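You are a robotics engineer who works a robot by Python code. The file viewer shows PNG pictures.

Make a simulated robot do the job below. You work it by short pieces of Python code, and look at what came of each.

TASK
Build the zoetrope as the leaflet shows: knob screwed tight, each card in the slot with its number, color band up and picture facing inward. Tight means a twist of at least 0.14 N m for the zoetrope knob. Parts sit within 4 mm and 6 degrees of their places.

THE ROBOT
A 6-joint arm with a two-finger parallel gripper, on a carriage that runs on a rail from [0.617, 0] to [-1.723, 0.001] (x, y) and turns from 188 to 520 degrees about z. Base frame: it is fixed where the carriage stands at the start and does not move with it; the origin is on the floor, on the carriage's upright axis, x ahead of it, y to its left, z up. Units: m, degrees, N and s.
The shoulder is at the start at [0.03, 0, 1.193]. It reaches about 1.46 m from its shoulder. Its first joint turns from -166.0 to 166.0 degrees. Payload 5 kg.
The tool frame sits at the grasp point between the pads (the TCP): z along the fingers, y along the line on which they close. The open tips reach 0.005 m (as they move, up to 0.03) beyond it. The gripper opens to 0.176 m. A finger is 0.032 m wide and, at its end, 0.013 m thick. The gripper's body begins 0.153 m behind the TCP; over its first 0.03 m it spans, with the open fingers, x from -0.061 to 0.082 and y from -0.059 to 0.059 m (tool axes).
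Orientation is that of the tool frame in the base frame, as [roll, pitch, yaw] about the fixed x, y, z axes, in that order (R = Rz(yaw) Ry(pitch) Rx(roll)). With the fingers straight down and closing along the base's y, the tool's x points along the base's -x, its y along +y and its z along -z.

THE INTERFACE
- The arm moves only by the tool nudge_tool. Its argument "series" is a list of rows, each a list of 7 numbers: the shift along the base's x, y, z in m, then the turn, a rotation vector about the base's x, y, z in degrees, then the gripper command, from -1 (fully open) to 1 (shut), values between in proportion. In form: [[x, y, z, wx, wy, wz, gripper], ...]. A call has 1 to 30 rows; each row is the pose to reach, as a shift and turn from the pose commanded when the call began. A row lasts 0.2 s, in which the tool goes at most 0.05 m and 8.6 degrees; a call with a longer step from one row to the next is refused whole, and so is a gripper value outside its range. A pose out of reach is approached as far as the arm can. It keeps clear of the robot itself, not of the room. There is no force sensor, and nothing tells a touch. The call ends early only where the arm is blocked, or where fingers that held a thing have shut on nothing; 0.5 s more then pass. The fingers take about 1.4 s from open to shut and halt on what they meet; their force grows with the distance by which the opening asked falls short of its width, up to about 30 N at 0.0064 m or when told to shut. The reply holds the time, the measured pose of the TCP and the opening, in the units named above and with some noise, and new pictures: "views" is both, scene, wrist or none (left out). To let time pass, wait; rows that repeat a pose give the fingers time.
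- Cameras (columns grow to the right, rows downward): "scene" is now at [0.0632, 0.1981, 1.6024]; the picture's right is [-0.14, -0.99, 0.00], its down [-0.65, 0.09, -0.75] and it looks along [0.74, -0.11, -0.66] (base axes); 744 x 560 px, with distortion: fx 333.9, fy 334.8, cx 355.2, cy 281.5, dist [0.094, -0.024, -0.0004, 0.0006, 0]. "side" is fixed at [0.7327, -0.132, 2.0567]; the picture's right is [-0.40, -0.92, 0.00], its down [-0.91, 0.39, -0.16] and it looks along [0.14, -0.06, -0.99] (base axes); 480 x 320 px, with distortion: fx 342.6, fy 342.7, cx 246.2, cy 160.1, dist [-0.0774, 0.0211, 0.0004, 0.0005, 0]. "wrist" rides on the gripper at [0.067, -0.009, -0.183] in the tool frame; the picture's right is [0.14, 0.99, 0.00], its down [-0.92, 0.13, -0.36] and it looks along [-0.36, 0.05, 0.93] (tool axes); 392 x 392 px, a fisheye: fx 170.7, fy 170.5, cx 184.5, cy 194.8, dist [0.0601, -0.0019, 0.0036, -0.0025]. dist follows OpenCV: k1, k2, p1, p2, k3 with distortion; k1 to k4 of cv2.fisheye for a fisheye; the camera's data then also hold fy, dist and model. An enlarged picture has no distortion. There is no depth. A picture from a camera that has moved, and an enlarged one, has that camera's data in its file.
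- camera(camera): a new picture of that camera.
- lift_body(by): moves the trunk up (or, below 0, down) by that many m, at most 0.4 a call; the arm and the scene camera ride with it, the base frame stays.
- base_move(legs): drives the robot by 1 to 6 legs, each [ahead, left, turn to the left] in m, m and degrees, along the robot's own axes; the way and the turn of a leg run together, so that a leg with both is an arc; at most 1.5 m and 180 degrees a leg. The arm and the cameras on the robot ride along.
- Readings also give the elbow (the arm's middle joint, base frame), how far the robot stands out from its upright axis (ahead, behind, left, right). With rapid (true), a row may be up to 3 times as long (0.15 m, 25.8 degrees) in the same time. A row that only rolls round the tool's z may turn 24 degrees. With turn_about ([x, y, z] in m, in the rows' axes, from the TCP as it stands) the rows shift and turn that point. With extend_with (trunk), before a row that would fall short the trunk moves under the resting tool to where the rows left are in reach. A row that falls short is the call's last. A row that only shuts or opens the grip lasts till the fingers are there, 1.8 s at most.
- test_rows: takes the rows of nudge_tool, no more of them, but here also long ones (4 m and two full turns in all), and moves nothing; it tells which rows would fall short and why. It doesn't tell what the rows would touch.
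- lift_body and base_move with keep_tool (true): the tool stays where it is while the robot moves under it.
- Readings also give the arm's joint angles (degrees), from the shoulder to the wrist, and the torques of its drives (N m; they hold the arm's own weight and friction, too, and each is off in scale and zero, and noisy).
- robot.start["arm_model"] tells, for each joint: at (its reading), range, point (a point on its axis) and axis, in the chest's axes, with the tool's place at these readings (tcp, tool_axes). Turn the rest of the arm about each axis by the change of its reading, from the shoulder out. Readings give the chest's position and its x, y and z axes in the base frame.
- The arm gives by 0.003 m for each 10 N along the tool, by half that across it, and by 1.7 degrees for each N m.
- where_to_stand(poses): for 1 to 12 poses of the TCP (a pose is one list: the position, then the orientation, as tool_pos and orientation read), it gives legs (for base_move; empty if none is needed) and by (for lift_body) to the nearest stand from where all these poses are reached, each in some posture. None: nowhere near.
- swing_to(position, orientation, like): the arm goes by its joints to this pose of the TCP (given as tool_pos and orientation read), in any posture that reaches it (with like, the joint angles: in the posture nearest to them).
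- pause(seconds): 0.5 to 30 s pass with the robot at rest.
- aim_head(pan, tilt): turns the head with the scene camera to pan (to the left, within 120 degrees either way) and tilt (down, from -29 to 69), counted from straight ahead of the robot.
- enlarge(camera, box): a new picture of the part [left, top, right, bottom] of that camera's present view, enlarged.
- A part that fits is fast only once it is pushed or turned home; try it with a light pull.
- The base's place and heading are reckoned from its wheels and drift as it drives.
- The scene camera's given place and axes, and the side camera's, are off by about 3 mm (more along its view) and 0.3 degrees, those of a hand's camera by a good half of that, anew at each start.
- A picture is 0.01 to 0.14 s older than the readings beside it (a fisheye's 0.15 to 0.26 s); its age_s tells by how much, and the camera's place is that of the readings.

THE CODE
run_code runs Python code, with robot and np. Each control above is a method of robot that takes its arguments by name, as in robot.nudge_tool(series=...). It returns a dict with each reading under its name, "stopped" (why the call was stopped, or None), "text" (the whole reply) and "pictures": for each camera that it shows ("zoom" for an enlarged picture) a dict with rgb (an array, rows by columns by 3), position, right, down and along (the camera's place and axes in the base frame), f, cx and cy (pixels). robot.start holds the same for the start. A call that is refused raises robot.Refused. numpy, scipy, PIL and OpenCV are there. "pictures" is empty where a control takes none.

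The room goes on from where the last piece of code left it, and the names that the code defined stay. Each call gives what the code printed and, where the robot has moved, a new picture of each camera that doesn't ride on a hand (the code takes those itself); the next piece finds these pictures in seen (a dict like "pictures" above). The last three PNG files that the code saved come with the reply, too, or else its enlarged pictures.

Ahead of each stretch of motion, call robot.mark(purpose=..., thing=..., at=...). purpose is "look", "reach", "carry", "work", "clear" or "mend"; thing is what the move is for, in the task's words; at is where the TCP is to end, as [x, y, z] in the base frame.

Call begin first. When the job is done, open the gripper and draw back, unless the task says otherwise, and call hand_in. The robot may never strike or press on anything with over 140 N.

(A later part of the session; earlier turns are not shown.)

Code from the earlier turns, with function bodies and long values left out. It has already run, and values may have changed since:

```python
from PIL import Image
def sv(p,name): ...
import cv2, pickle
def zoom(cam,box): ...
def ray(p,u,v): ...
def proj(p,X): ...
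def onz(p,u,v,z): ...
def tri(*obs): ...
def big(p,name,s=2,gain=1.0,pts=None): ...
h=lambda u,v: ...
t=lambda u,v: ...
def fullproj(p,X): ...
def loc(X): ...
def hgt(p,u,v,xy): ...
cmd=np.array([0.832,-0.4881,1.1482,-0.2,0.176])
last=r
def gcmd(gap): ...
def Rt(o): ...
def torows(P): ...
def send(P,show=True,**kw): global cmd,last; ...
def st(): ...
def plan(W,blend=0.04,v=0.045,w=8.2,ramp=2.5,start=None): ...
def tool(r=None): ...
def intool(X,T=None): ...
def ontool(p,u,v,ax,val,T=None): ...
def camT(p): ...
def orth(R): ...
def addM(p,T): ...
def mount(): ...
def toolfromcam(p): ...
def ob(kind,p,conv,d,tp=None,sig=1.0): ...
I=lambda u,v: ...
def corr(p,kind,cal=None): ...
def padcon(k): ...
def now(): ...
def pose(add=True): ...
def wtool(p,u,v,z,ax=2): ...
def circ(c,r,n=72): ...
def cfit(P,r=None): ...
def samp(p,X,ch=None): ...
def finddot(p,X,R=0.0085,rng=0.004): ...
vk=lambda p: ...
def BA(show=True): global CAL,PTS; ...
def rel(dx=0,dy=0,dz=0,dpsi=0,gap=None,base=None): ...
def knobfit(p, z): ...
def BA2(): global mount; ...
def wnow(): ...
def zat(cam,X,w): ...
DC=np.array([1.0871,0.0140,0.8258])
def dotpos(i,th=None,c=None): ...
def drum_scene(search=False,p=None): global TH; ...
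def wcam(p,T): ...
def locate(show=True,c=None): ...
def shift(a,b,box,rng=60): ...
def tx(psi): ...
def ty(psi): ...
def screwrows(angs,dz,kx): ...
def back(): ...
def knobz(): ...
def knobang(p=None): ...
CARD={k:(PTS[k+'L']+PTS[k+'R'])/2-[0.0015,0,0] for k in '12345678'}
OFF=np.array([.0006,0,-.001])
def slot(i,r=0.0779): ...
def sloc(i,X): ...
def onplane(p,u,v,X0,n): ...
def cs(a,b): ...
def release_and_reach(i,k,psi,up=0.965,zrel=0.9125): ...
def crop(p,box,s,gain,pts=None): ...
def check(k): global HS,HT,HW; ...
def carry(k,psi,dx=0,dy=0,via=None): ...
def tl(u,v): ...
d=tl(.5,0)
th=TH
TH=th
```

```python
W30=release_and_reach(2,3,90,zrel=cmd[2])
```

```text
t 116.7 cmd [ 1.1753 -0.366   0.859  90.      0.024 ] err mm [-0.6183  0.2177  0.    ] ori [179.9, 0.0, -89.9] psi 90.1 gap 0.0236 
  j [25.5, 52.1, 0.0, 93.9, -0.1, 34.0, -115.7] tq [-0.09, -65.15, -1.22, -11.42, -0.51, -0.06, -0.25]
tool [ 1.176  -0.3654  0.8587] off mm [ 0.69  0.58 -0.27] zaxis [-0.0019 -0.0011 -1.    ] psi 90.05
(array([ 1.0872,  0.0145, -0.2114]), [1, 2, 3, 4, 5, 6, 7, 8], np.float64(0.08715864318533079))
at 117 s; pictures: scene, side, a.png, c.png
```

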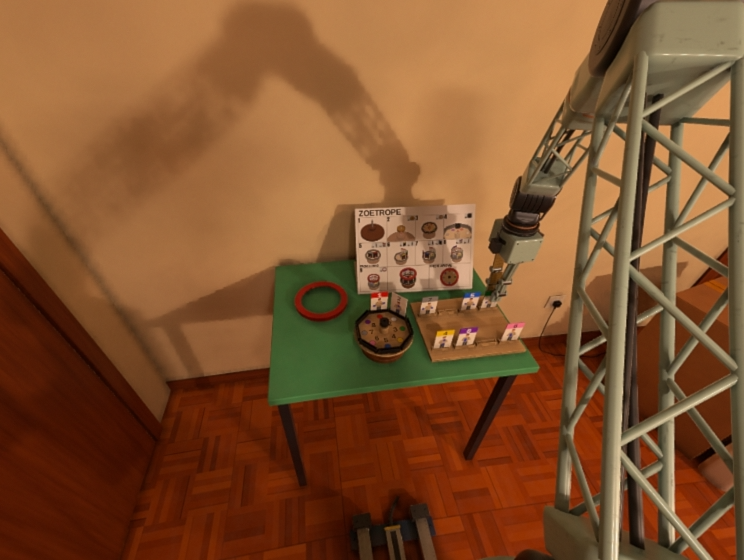

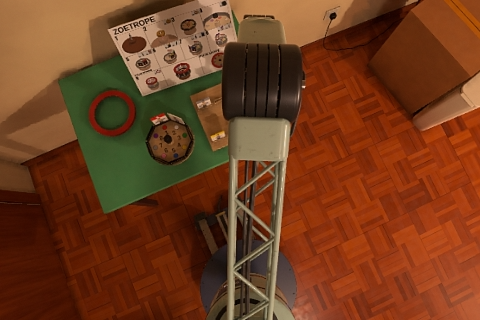

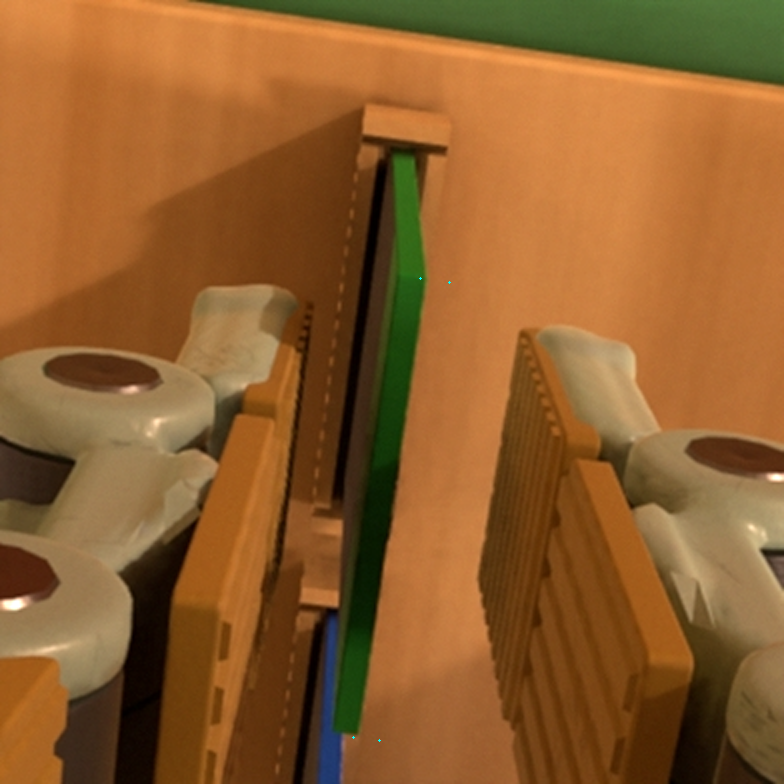

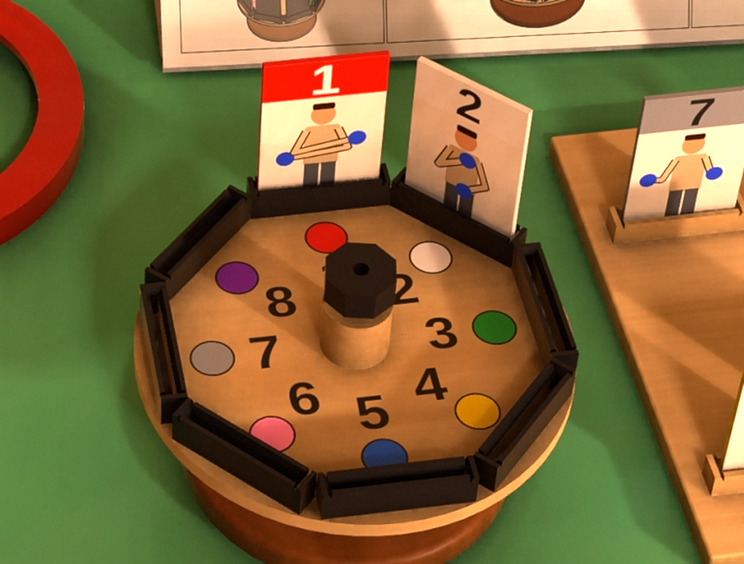

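```python
carry(3,0,dx=2.2,dy=-0.2)
```

```text
gap 0.003
t 121.7 cmd [ 1.0862 -0.0639  0.934  -0.2114  0.    ] err mm [ 0.4874 -0.6005 -1.8   ] ori [179.9, -0.1, 179.7] psi -0.3 gap 0.003 
  j [5.3, 38.2, 0.0, 117.4, 0.1, 24.5, -5.3] tq [-0.81, -52.21, -3.38, -9.97, -0.25, 0.06, -0.21]
LOC [3, 4, 5, 6, 7, 8] tool [ 1.0881 -0.0648  0.9314] off [ 1.85 -0.87 -2.58] z [-0.0011 -0.0004 -1.    ] psi -0.28 res 0.56
nominal bottom in slot frame [ 0.8937  1.162  20.1205] base [ 1.1587 -0.898  20.1205]
at 122 s; pictures: scene, side, a.png
```

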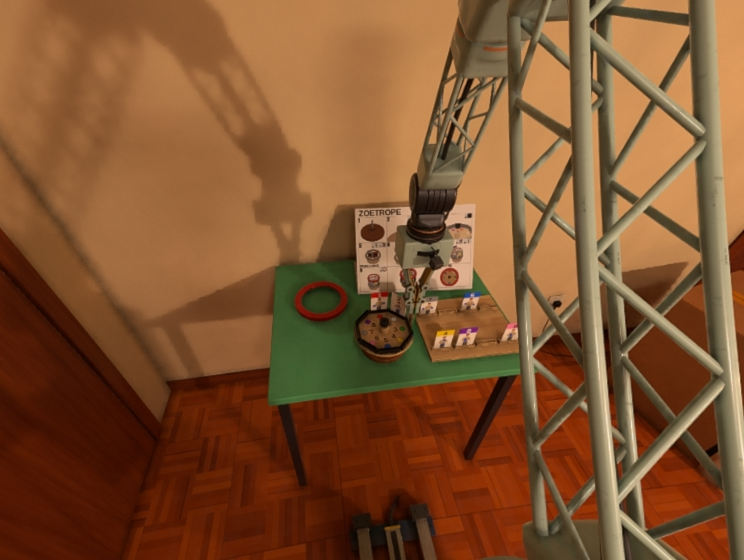

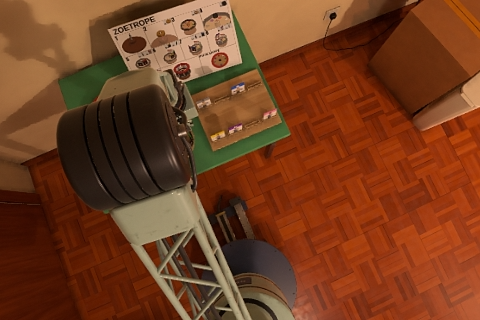

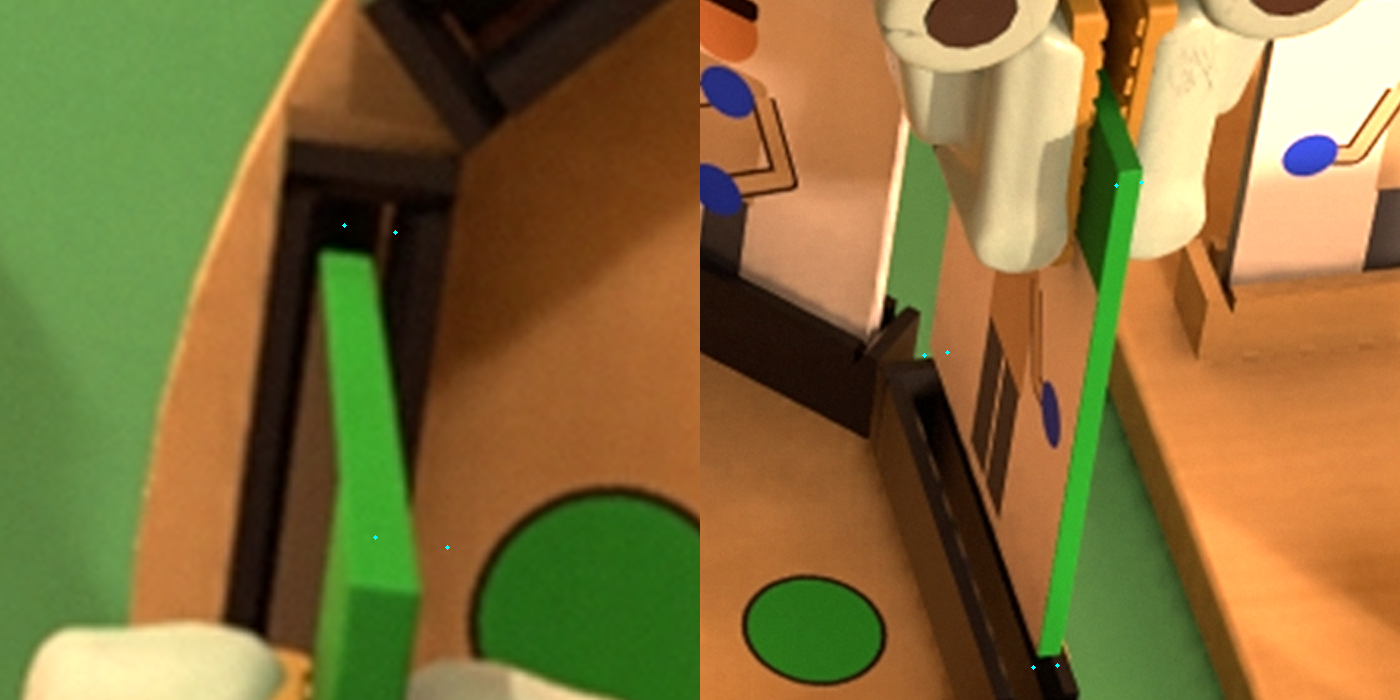

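```python
def insert(k,u,v):
    global TH
    d=tl(u,v); send([rel(*d,z) for z in (-1,-3,-6,-11)]); th=TH
    try: x=drum_scene()
    except Exception as e: x=(None,[],0); TH=th
    print(x); ez=(last['tool_pos'][2]-cmd[2])*1000
    if x[2]>0.35 or ez>1.2:
        TH=th; print('RESISTANCE'); check(k); return False
    send([rel(0,0,z) for z in (-5,-9.5,-11.5,-12)])
    return (last['tool_pos'][2]-cmd[2])*1000<2
if insert(3,1.3,0.9): W30=release_and_reach(3,4,90,zrel=cmd[2])
```

```text
t 123.0 cmd [ 1.0849 -0.063   0.923  -0.2114  0.    ] err mm [ 0.4841 -0.2053 -1.    ] ori [179.9, -0.1, 179.7] psi -0.3 gap 0.003 
  j [5.2, 39.0, 0.0, 117.8, 0.2, 23.3, -5.3] tq [0.04, -51.69, -4.02, -9.84, -0.23, 0.18, -0.18]
(array([ 1.0871,  0.0145, -0.6146]), [1, 2, 3, 4, 5, 6, 7, 8], np.float64(0.07755852122160999))
t 123.8 cmd [ 1.0849 -0.063   0.911  -0.2114  0.    ] err mm [ 0.0841 -0.3053  0.4   ] ori [179.9, -0.1, 179.6] psi -0.4 gap 0.003 
  j [5.2, 39.9, 0.0, 117.9, 0.1, 22.2, -5.2] tq [-1.23, -51.07, -0.6, -7.01, -0.45, 0.03, -0.02]
t 128.7 cmd [ 1.0357 -0.1559  0.859  90.      0.024 ] err mm [ 0.8566  1.4773 -0.5   ] ori [-179.9, 0.2, -89.7] psi 90.3 gap 0.0241 
  j [14.0, 43.2, 0.0, 122.6, 0.8, 14.2, -105.2] tq [0.0, -54.13, -2.36, -6.46, -0.39, 0.14, -0.25]
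tool [ 1.0372 -0.1549  0.8587] off mm [ 1.45  0.97 -0.27] zaxis [ 0.0026  0.0026 -1.    ] psi 90.26
(array([ 1.0872,  0.0145, -0.6647]), [1, 2, 3, 4, 5, 6, 7, 8], np.float64(0.07931659286461466))
at 129 s; pictures: scene, side, a.png, c.png
```

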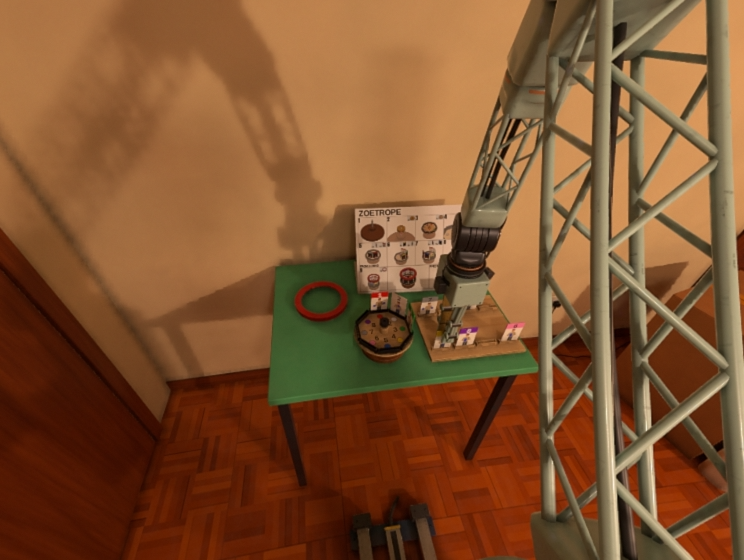

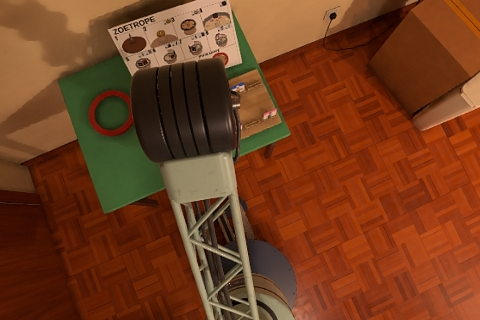

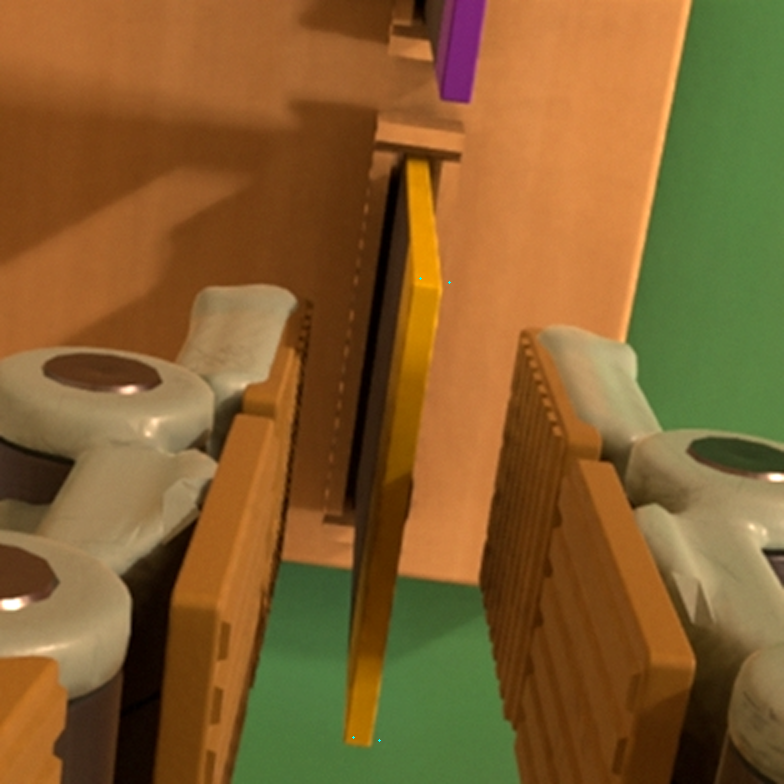

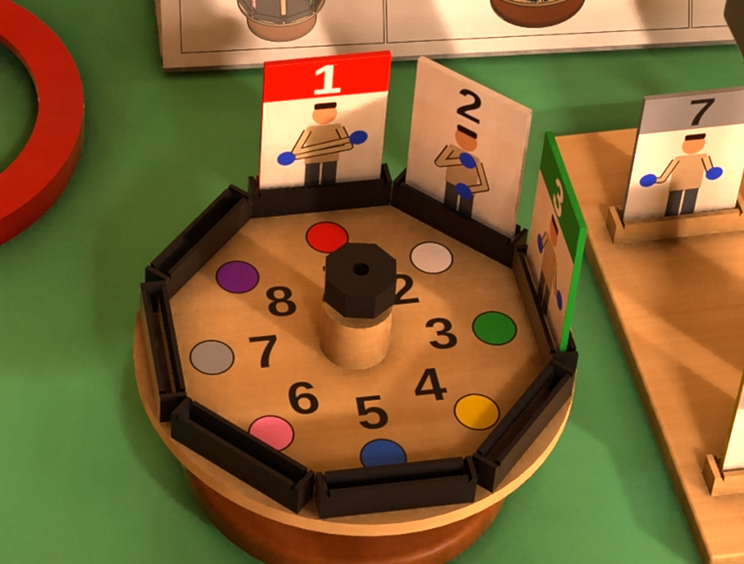

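```python
OFF=np.array([.0010,-.0002,-.001]); carry(4,-45,dx=0.6,dy=0.3)
```

```text
gap 0.0027
t 134.9 cmd [  1.0304  -0.0402   0.934  -45.6647   0.    ] err mm [ 1.519   0.9409 -0.4   ] ori [-179.9, -0.1, 134.5] psi -45.5 gap 0.0027 
  j [3.5, 35.7, 0.0, 124.7, 0.2, 19.8, 41.7] tq [-0.24, -48.27, -2.93, -7.62, -0.34, -0.03, 0.06]
LOC [1, 4, 5, 6, 7, 8] tool [ 1.0316 -0.0407  0.931 ] off [ 1.18 -0.5  -2.99] z [-0.0052  0.0005 -1.    ] psi -45.55 res 0.54
nominal bottom in slot frame [ 0.3733 -0.0022 19.7121] base [-0.2685 -0.2594 19.7121]
at 135 s; pictures: scene, side, a.png
```

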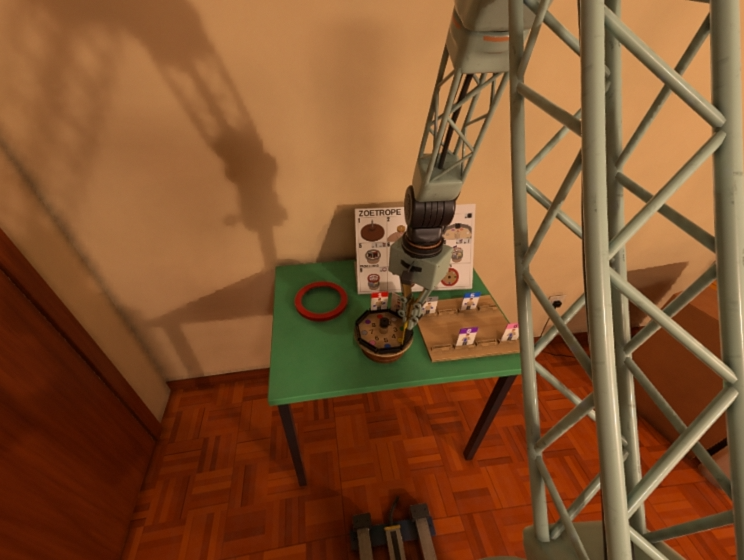

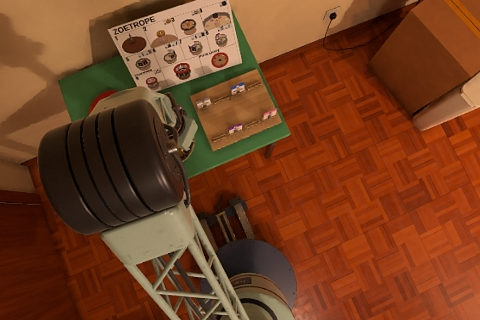

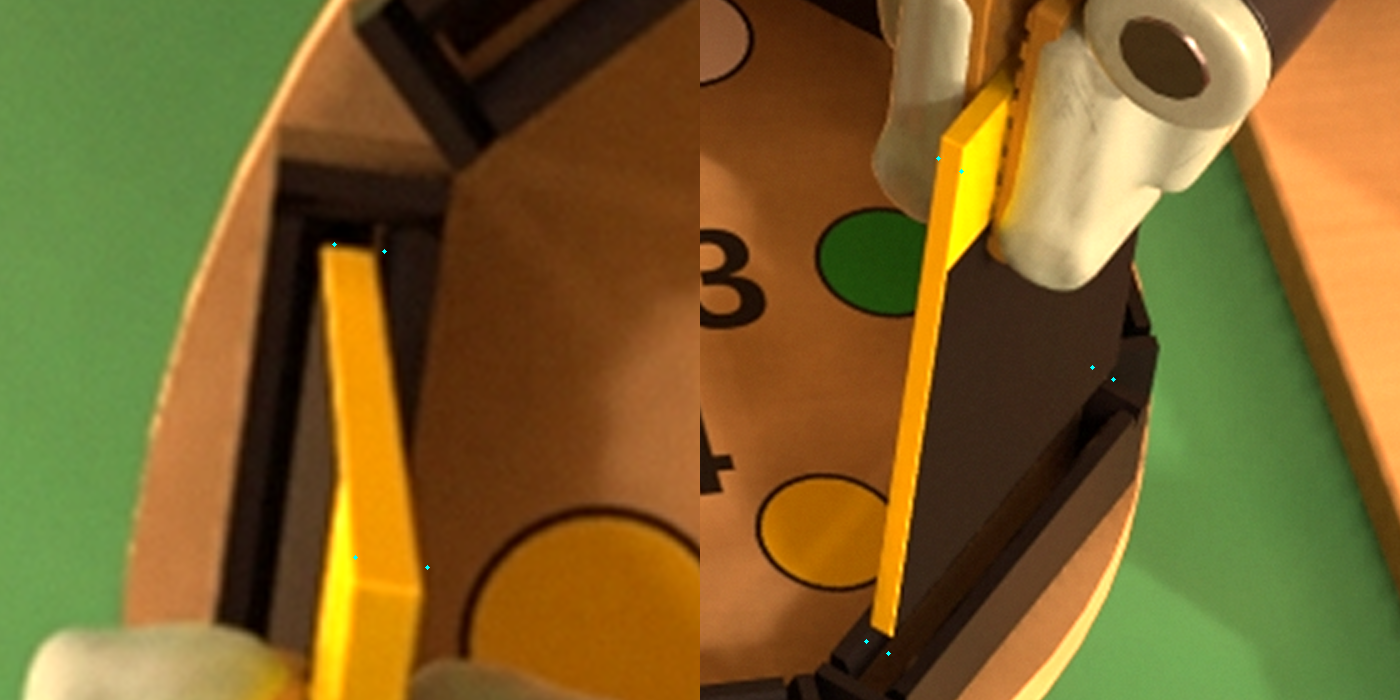

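```python
for k in '5678': CARD[k]=CARD[k]+[0.0012,0,0]
if insert(4,0.1,0.5): W30=release_and_reach(4,5,90,zrel=cmd[2])
```

```text
t 136.0 cmd [  1.0307  -0.0398   0.923  -45.6647   0.    ] err mm [ 0.0312  1.4199 -1.6   ] ori [-179.9, -0.2, 134.5] psi -45.5 gap 0.0027 
  j [3.5, 36.7, 0.0, 124.9, 0.3, 18.7, 41.6] tq [3.26, -46.81, -2.43, -7.82, -0.33, 0.09, -0.12]
(array([ 1.0873,  0.0146, -0.589 ]), [1, 2, 4, 5, 6, 7, 8], np.float64(0.08795164850570282))
t 136.9 cmd [  1.0307  -0.0398   0.911  -45.6647   0.    ] err mm [ 0.3312 -0.4801 -0.2   ] ori [-180.0, -0.1, 134.5] psi -45.5 gap 0.0027 
  j [3.6, 37.7, 0.0, 125.1, 0.5, 17.4, 41.2] tq [1.17, -51.4, -2.06, -6.18, -0.89, 0.26, 0.14]
t 142.3 cmd [ 1.1763 -0.2957  0.859  90.      0.024 ] err mm [ 0.0845  1.7094 -1.5   ] ori [179.8, 0.0, -89.9] psi 90.1 gap 0.0249 
  j [20.9, 50.8, 0.0, 97.9, -0.3, 31.5, -110.8] tq [0.04, -64.37, -1.86, -12.33, -0.37, 0.21, -0.34]
tool [ 1.1784 -0.2947  0.8583] off mm [ 2.11  1.01 -0.74] zaxis [-0.002  -0.0036 -1.    ] psi 90.02
(array([ 1.0872,  0.0145, -0.4595]), [1, 2, 3, 4, 5, 6, 7, 8], np.float64(0.07274310639366909))
at 142 s; pictures: scene, side, a.png, c.png
```

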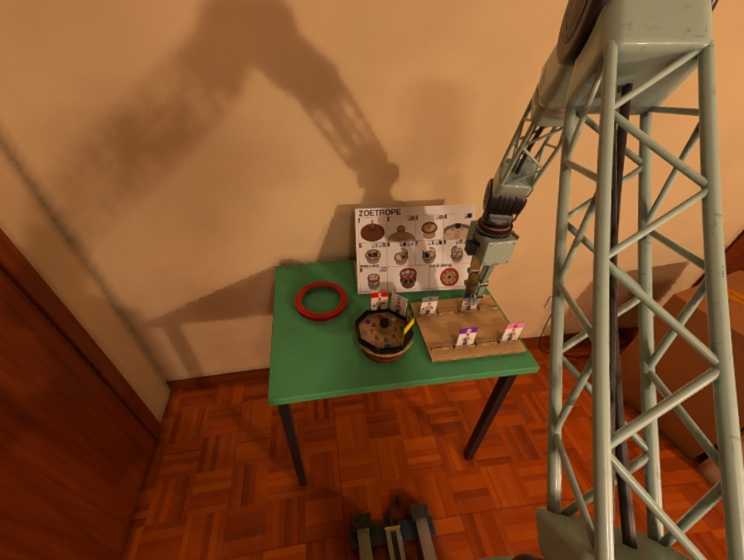

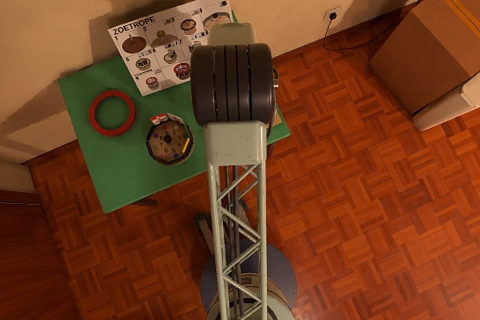

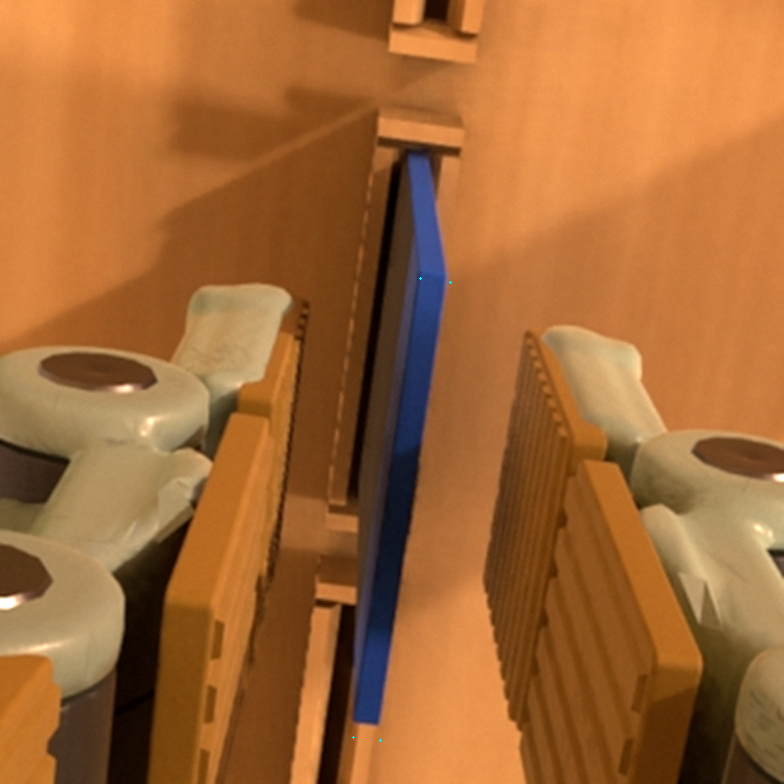

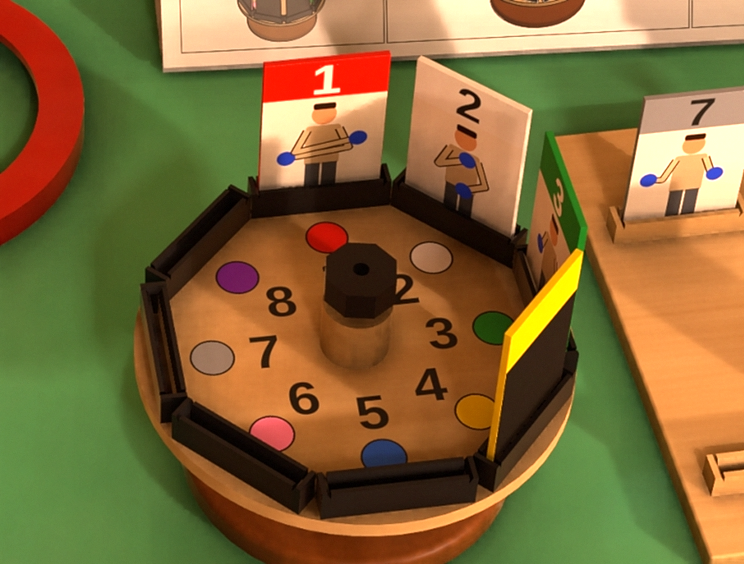

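```python
def carry(k,psi,dx=0,dy=0,early=0):
    send([rel(dx,dy,gap=0.012),rel(dx,dy,gap=0)],show=False); print('gap',last['finger_gap'])
    assert 0.0005<last['finger_gap']<0.005
    s_=slot(k); tg=np.array([s_[0],s_[1],0.933])-OFF; ps=psi+TH
    robot.mark(purpose='carry',thing='card %d'%k,at=[float(s_[0]),float(s_[1]),0.912])
    a0=cmd.copy(); a0[2]=0.895; a=cmd.copy(); a[2]=1.0; a[3]+=early
    P=plan([a0,a,[tg[0],tg[1],1.03,ps,0],[*tg,ps,0]],blend=[0.001,0.05,0.03],v=0.04,w=8.4,ramp=3); print(len(P))
    send(P+[P[-1]]); check(k)
carry(5,-90,dx=0.2,dy=-0.6,early=-28)
```

```text
gap 0.0026
28
t 149.6 cmd [  1.0082   0.0148   0.934  -90.4595   0.    ] err mm [ 1.0975  0.0752 -0.2   ] ori [179.9, -0.2, 89.5] psi -90.5 gap 0.0026 
  j [-1.6, 34.7, 0.0, 127.8, 0.2, 17.4, 91.7] tq [0.58, -45.86, -3.69, -7.0, -0.4, 0.05, -0.2]
LOC [1, 2, 5, 6, 7, 8] tool [1.009  0.0132 0.932 ] off [ 0.83 -1.63 -2.04] z [-0.      0.0015 -1.    ] psi -90.54 res 0.64
nominal bottom in slot frame [ 0.1602  1.302  20.6634] base [-0.1706 -1.3006 20.6634]
at 150 s; pictures: scene, side, a.png
```

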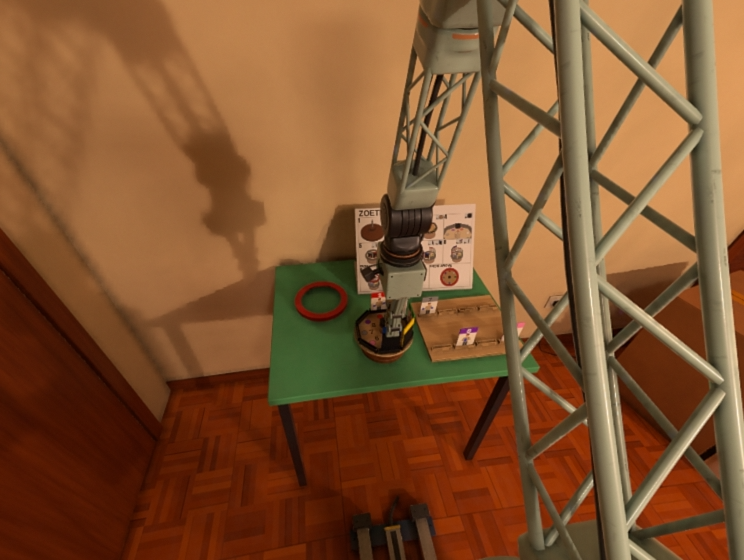

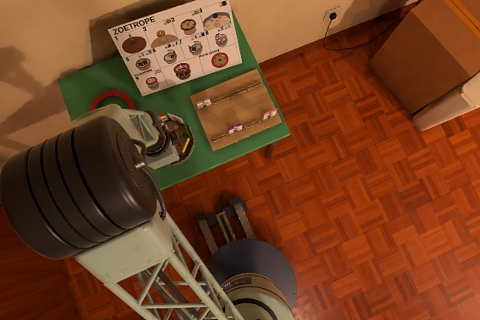

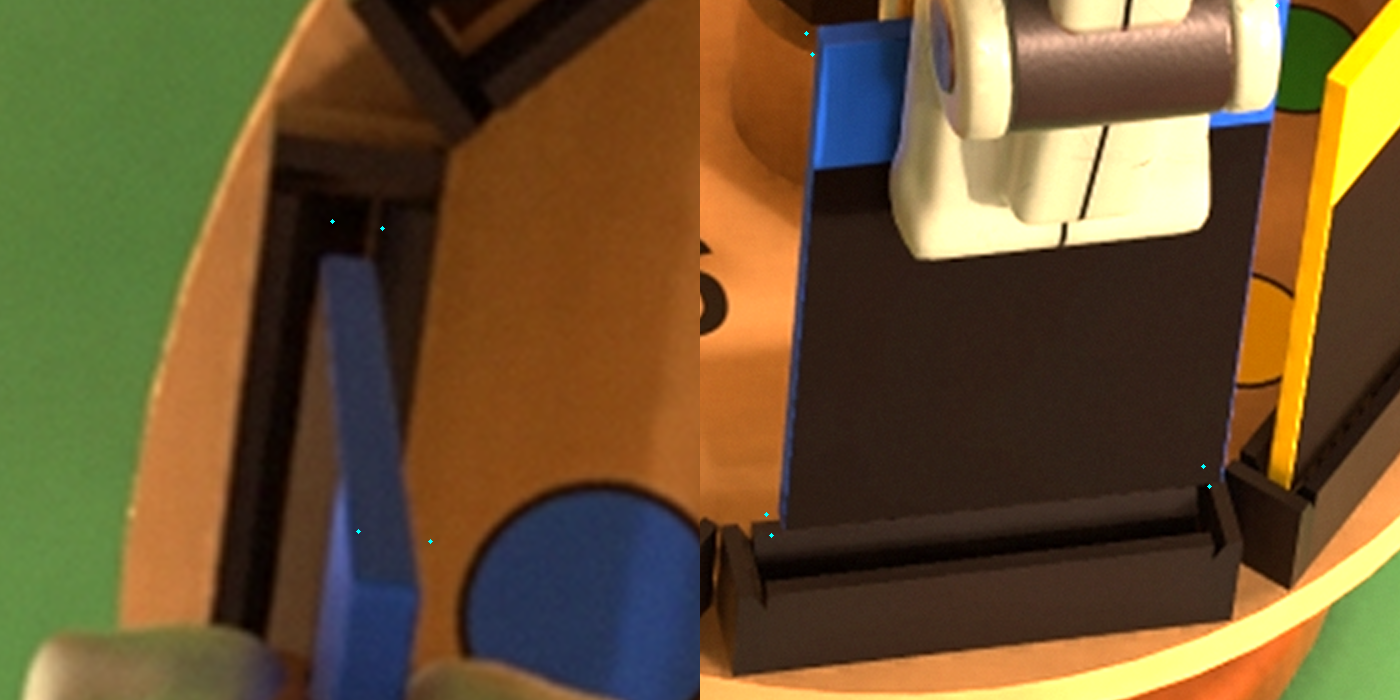

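```python
if insert(5,1.3,0.3): W30=release_and_reach(5,6,-90,zrel=cmd[2])
```

```text
t 150.8 cmd [  1.0085   0.0161   0.923  -90.4595   0.    ] err mm [ 0.0871 -0.4223 -1.4   ] ori [179.9, -0.2, 89.5] psi -90.5 gap 0.0026 
  j [-1.7, 35.8, 0.0, 127.9, 0.4, 16.2, 91.7] tq [-0.98, -48.42, -2.74, -7.44, -0.63, 0.14, -0.12]
(array([ 1.0873,  0.0147, -0.4029]), [1, 6, 7, 8], np.float64(0.06855148557338155))
t 151.8 cmd [  1.0085   0.0161   0.911  -90.4595   0.    ] err mm [ 0.0871 -0.4223 -1.4   ] ori [179.9, -0.2, 89.4] psi -90.6 gap 0.0026 
  j [-1.7, 36.9, 0.0, 128.1, 0.4, 15.0, 91.7] tq [1.09, -47.78, -1.48, -8.15, -0.3, -0.04, -0.2]
t 156.5 cmd [  1.0366  -0.3656   0.859  -90.       0.024 ] err mm [ 0.0111 -0.651  -0.9   ] ori [179.8, -0.1, 90.0] psi -90.0 gap 0.024 
  j [30.5, 46.2, 0.0, 111.7, 0.2, 22.1, 59.2] tq [0.09, -58.77, -3.26, -8.2, -0.48, 0.15, -0.08]
tool [ 1.0348 -0.366   0.8589] off mm [-1.78 -0.31 -0.07] zaxis [-0.0012  0.0006 -1.    ] psi -90.04
(array([ 1.0876,  0.0144, -0.5638]), [1, 2, 3, 6, 7, 8], np.float64(0.06641514098618134))
at 157 s; pictures: scene, side, a.png, c.png
```

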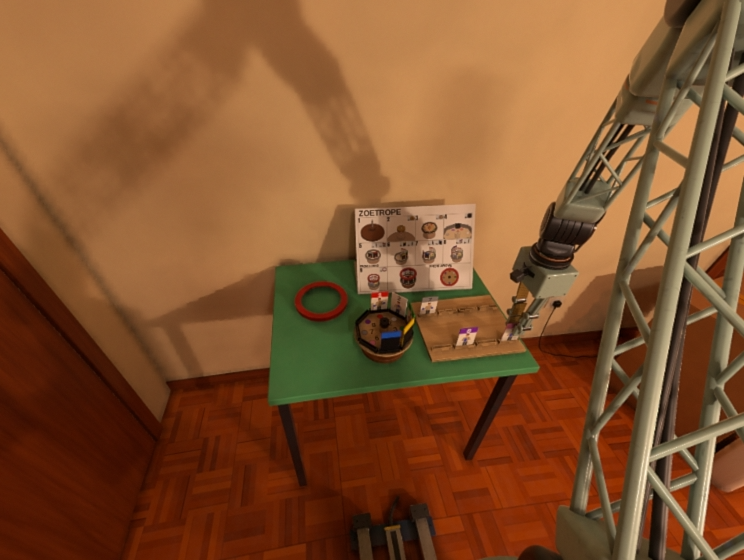

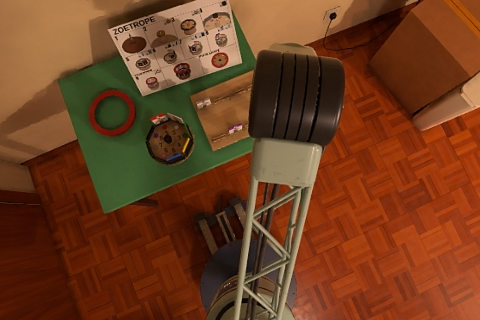

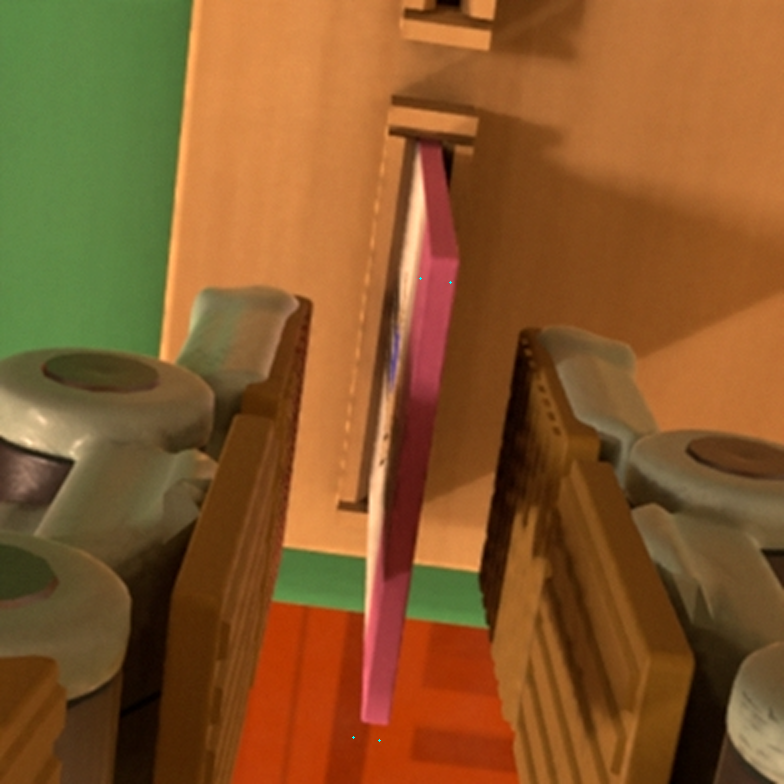

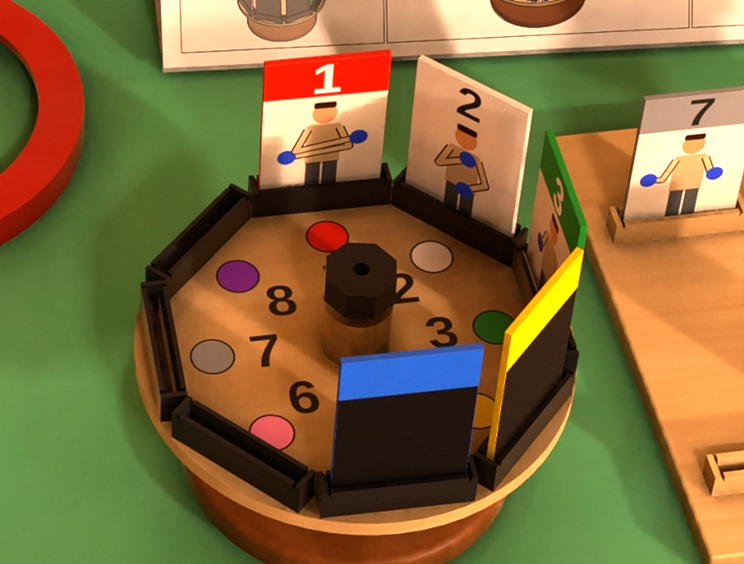

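```python
carry(6,45,dx=0.7,dy=1.6,early=22)
```

```text
gap 0.0026
22
t 162.2 cmd [ 1.0316  0.0698  0.934  44.4362  0.    ] err mm [ 0.7389 -0.723  -0.6   ] ori [-179.8, -0.1, -135.6] psi 44.4 gap 0.0026 
  j [-6.8, 35.8, 0.0, 124.4, -0.7, 19.7, -37.1] tq [-0.1, -49.53, -2.33, -8.6, -0.49, -0.11, -0.05]
LOC [1, 2, 3, 4, 5, 6, 8] tool [1.0322 0.0689 0.9315] off [ 0.6  -0.94 -2.47] z [ 0.0008 -0.0052 -1.    ] psi 44.36 res 0.46
nominal bottom in slot frame [-0.6169  1.0655 20.2354] base [-0.3289 -1.1865 20.2354]
at 162 s; pictures: scene, side, a.png
```

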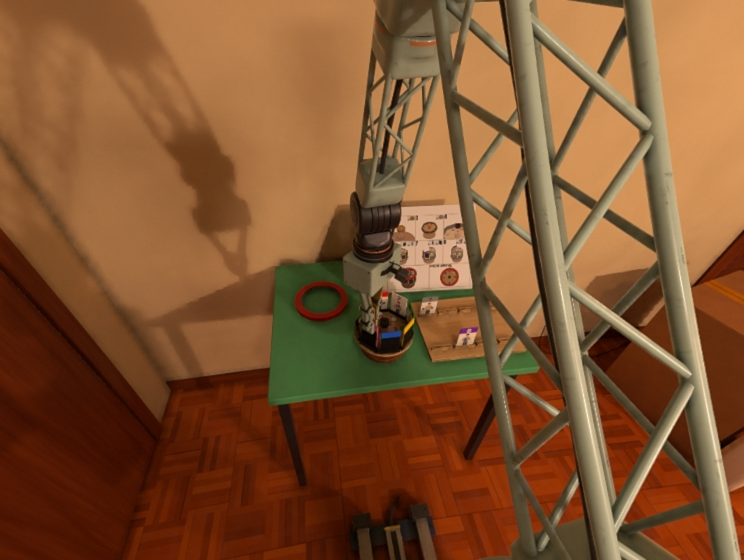

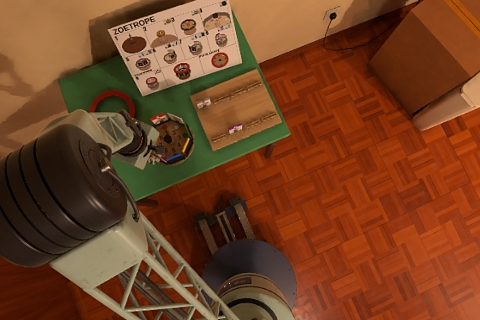

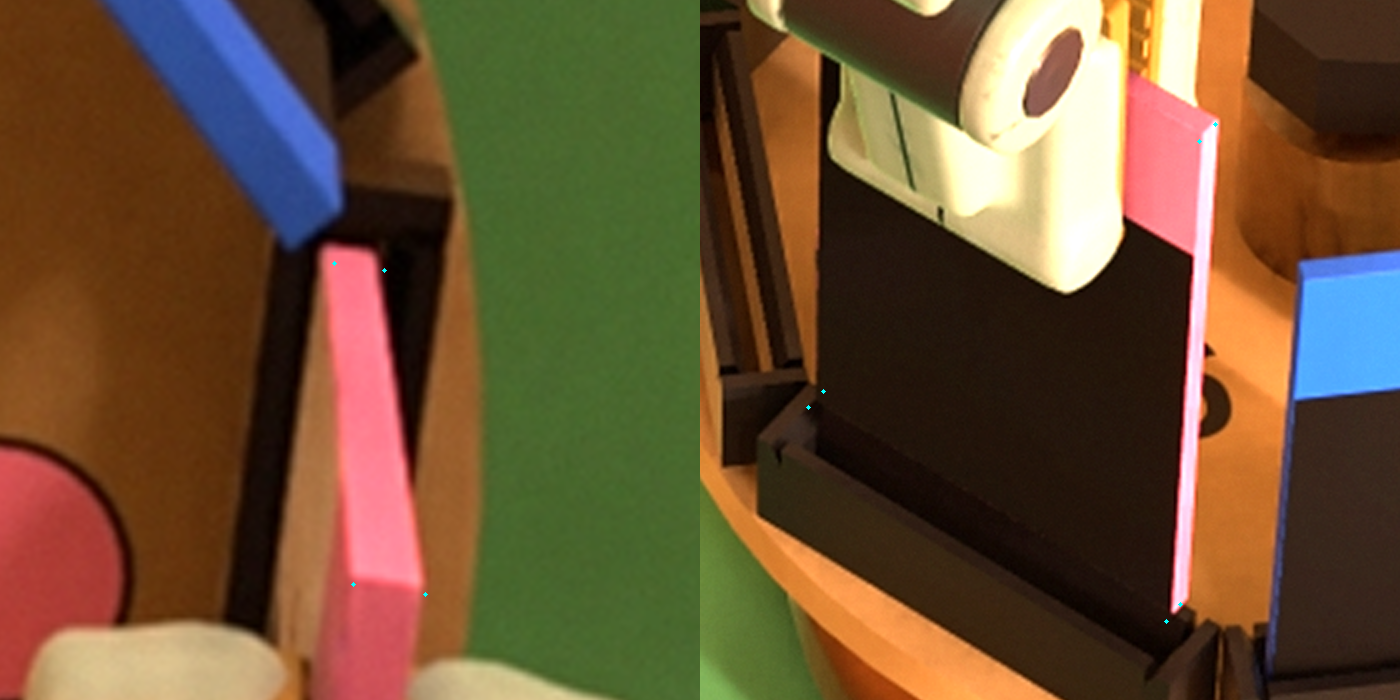

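```python
for k in '78': CARD[k]=CARD[k]+[0.0003,0.0005,0]
if insert(6,-0.9,0.6): W30=release_and_reach(6,7,-90,zrel=cmd[2])
```

```text
t 163.5 cmd [ 1.0318  0.0709  0.923  44.4362  0.    ] err mm [-0.0836 -0.1815  0.5   ] ori [-179.8, -0.1, -135.7] psi 44.3 gap 0.0026 
  j [-6.9, 36.8, 0.0, 124.5, -0.7, 18.8, -37.0] tq [1.14, -48.28, -1.96, -8.5, -0.08, 0.12, 0.0]
(array([ 1.0878,  0.0142, -0.6084]), [2, 3], np.float64(0.00708707671164751))
t 164.7 cmd [ 1.0318  0.0709  0.911  44.4362  0.    ] err mm [1.1164 0.1185 0.6   ] ori [-179.8, -0.1, -135.7] psi 44.3 gap 0.0026 
  j [-6.9, 37.8, 0.0, 124.6, -0.6, 17.5, -37.0] tq [-1.46, -48.16, -3.21, -6.83, -0.62, -0.14, -0.29]
t 170.7 cmd [  1.1769  -0.1552   0.859  -90.       0.024 ] err mm [-0.5237 -0.5814 -1.1   ] ori [-179.8, -0.1, 89.8] psi -90.2 gap 0.0241 
  j [11.4, 48.8, 0.0, 103.8, 0.2, 27.6, 78.3] tq [-0.37, -61.07, -0.74, -11.51, -0.41, 0.05, -0.09]
tool [ 1.1748 -0.1552  0.8571] off mm [-2.08  0.02 -1.88] zaxis [-0.003  0.002 -1.   ] psi -90.08
(array([ 1.0878,  0.0142, -0.6559]), [1, 2, 3, 8], np.float64(0.05818010859172382))
at 171 s; pictures: scene, side, a.png, c.png
```

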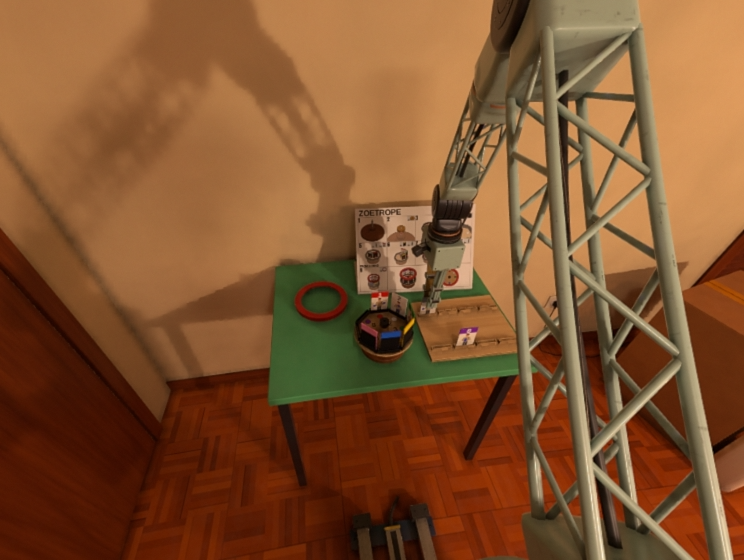

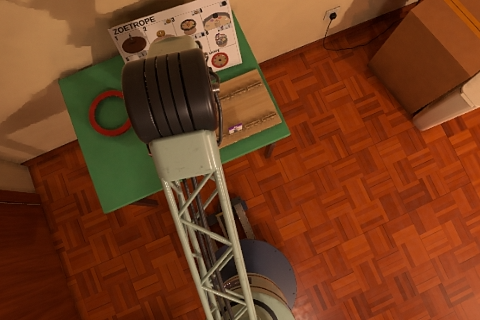

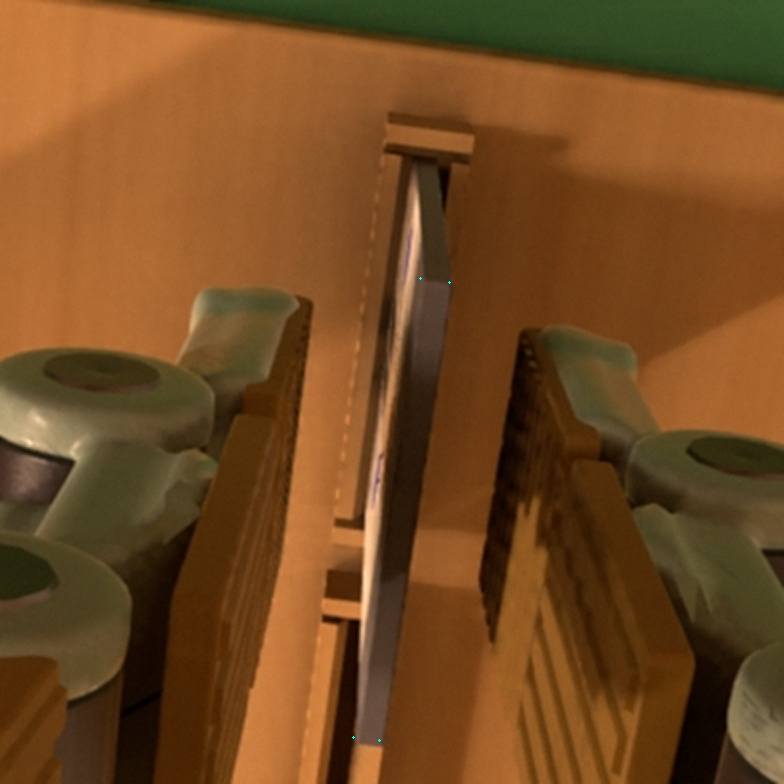

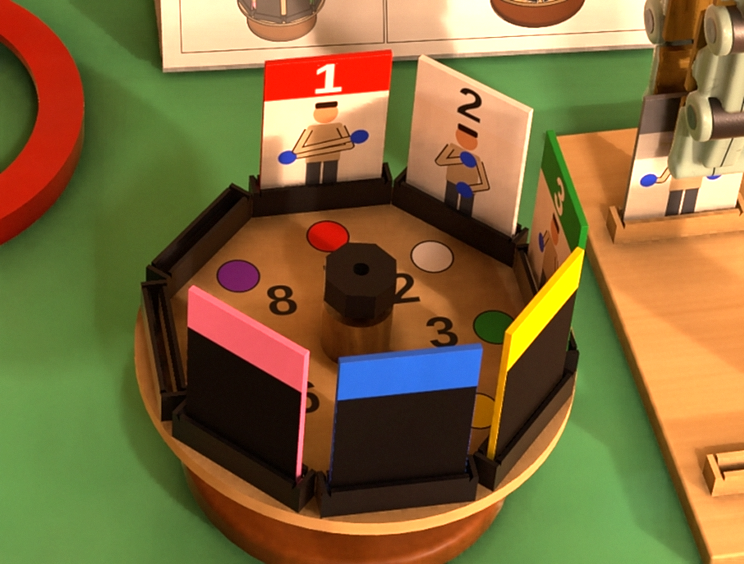

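```python
def carry(k,psi,dx=0,dy=0,early=0):
    send(([rel(dx,dy,gap=0.012)] if dx or dy else [])+[rel(dx,dy,gap=0)],show=False); print('gap',last['finger_gap'])
    assert 0.0005<last['finger_gap']<0.005
    s_=slot(k); tg=np.array([s_[0],s_[1],0.933])-OFF; ps=psi+TH
    robot.mark(purpose='carry',thing='card %d'%k,at=[float(s_[0]),float(s_[1]),0.912])
    a0=cmd.copy(); a0[2]=0.895; a=cmd.copy(); a[2]=1.025; a[3]+=early
    P=plan([a0,a,[tg[0],tg[1],1.045,ps,0],[*tg,ps,0]],blend=[0.001,0.05,0.03],v=0.035,w=8.4,ramp=4); print(len(P))
    send(P+[P[-1]]); check(k)
OFF=np.array([.0008,-.0006,-.001]); carry(7,0,early=15)
```

```text
gap 0.0025
20
t 176.0 cmd [ 1.0872  0.0925  0.934  -0.6559  0.    ] err mm [ 0.4082 -0.7949 -0.2   ] ori [-179.9, -0.2, 179.4] psi -0.6 gap 0.0025 
  j [-8.0, 38.4, 0.0, 116.8, -0.1, 25.0, 8.6] tq [1.02, -54.77, -1.77, -9.84, -0.39, -0.05, -0.24]
LOC [1, 2, 3, 4, 5, 6, 7] tool [1.0877 0.0914 0.9316] off [ 0.55 -1.09 -2.41] z [-0.0029 -0.0017 -1.    ] psi -0.65 res 0.37
nominal bottom in slot frame [-0.6462  0.4953 20.2934] base [-0.5027 -0.6405 20.2934]
at 176 s; pictures: scene, side, a.png
```

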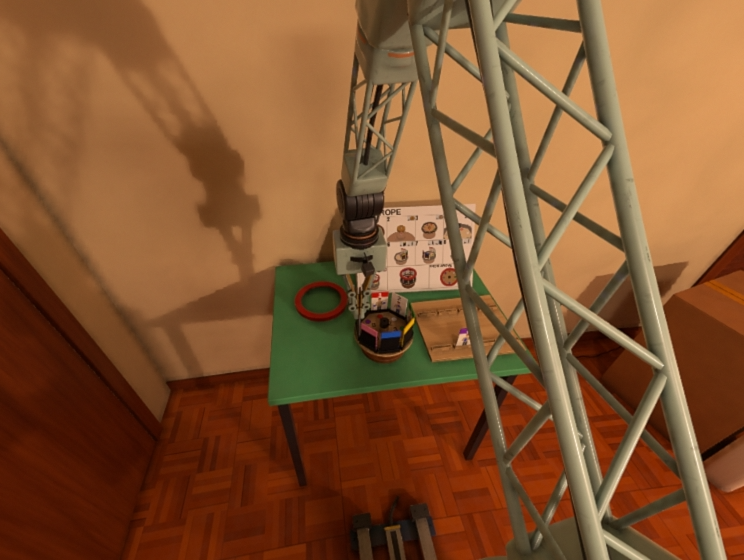

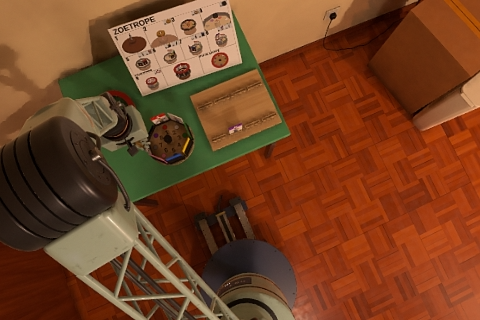

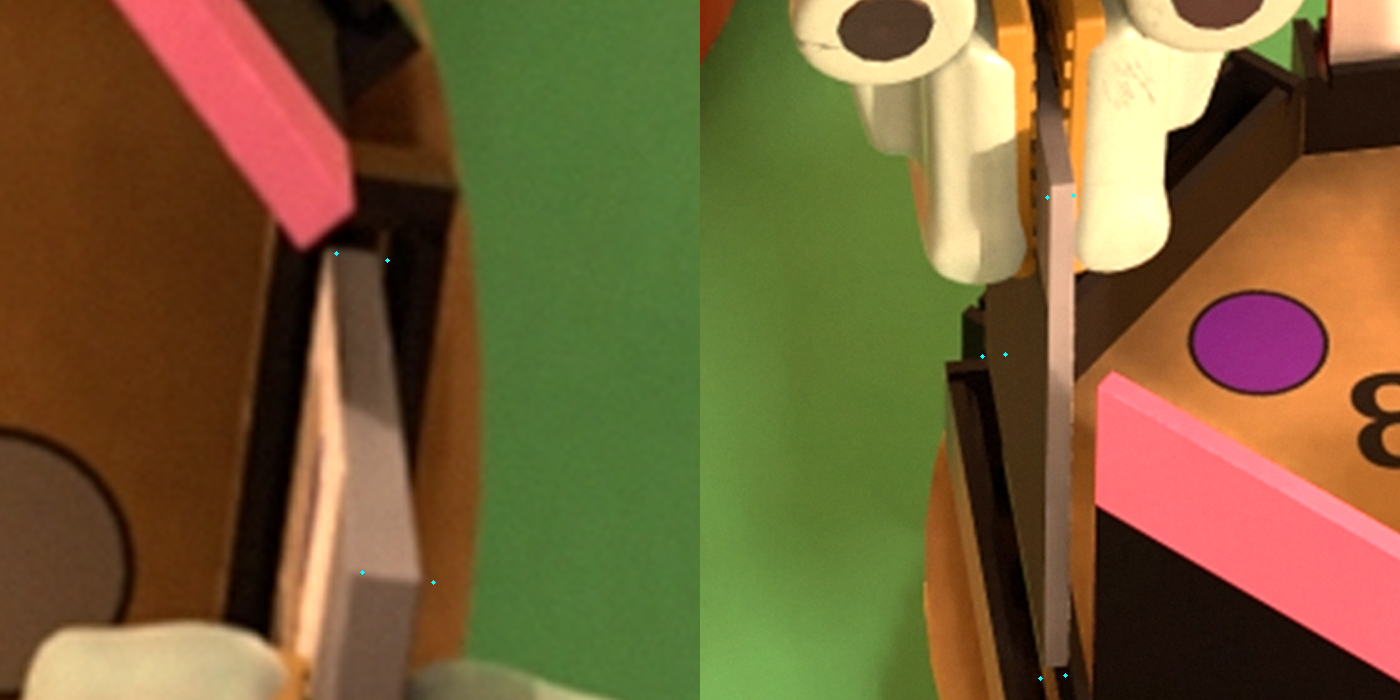

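```python
if insert(7,-0.3,0.5): W30=release_and_reach(7,8,-90,zrel=cmd[2])
```

```text
t 177.1 cmd [ 1.0875  0.093   0.923  -0.6559  0.    ] err mm [ 0.1025  0.5086 -1.4   ] ori [-179.9, -0.3, 179.3] psi -0.7 gap 0.0025 
  j [-8.1, 39.4, 0.0, 116.8, 0.0, 24.0, 8.6] tq [-1.23, -52.78, -2.25, -8.46, -0.34, -0.03, -0.1]
(array([ 1.0878,  0.0141, -0.4659]), [1, 2, 3, 8], np.float64(0.058050271068506076))
t 178.2 cmd [ 1.0875  0.093   0.911  -0.6559  0.    ] err mm [ 0.3025 -1.5914  0.    ] ori [-180.0, -0.2, 179.3] psi -0.7 gap 0.0025 
  j [-8.1, 40.3, 0.0, 117.0, 0.0, 23.0, 8.5] tq [1.27, -52.64, -2.35, -8.24, -0.32, 0.04, -0.23]
t 182.8 cmd [  1.037   -0.2246   0.859  -90.       0.024 ] err mm [-0.4031  1.0106 -0.9   ] ori [-179.9, -0.1, 89.7] psi -90.3 gap 0.0239 
  j [19.7, 43.9, 0.0, 119.8, -0.1, 16.3, 70.5] tq [0.01, -56.24, -2.28, -7.67, -0.44, 0.11, 0.02]
tool [ 1.036  -0.2235  0.8581] off mm [-1.05  1.07 -0.9 ] zaxis [ 0.     -0.0002 -1.    ] psi -90.29
(array([ 1.0878,  0.0141, -0.6156]), [1, 2, 3, 8], np.float64(0.05101111527899872))
at 183 s; pictures: scene, side, a.png, c.png
```

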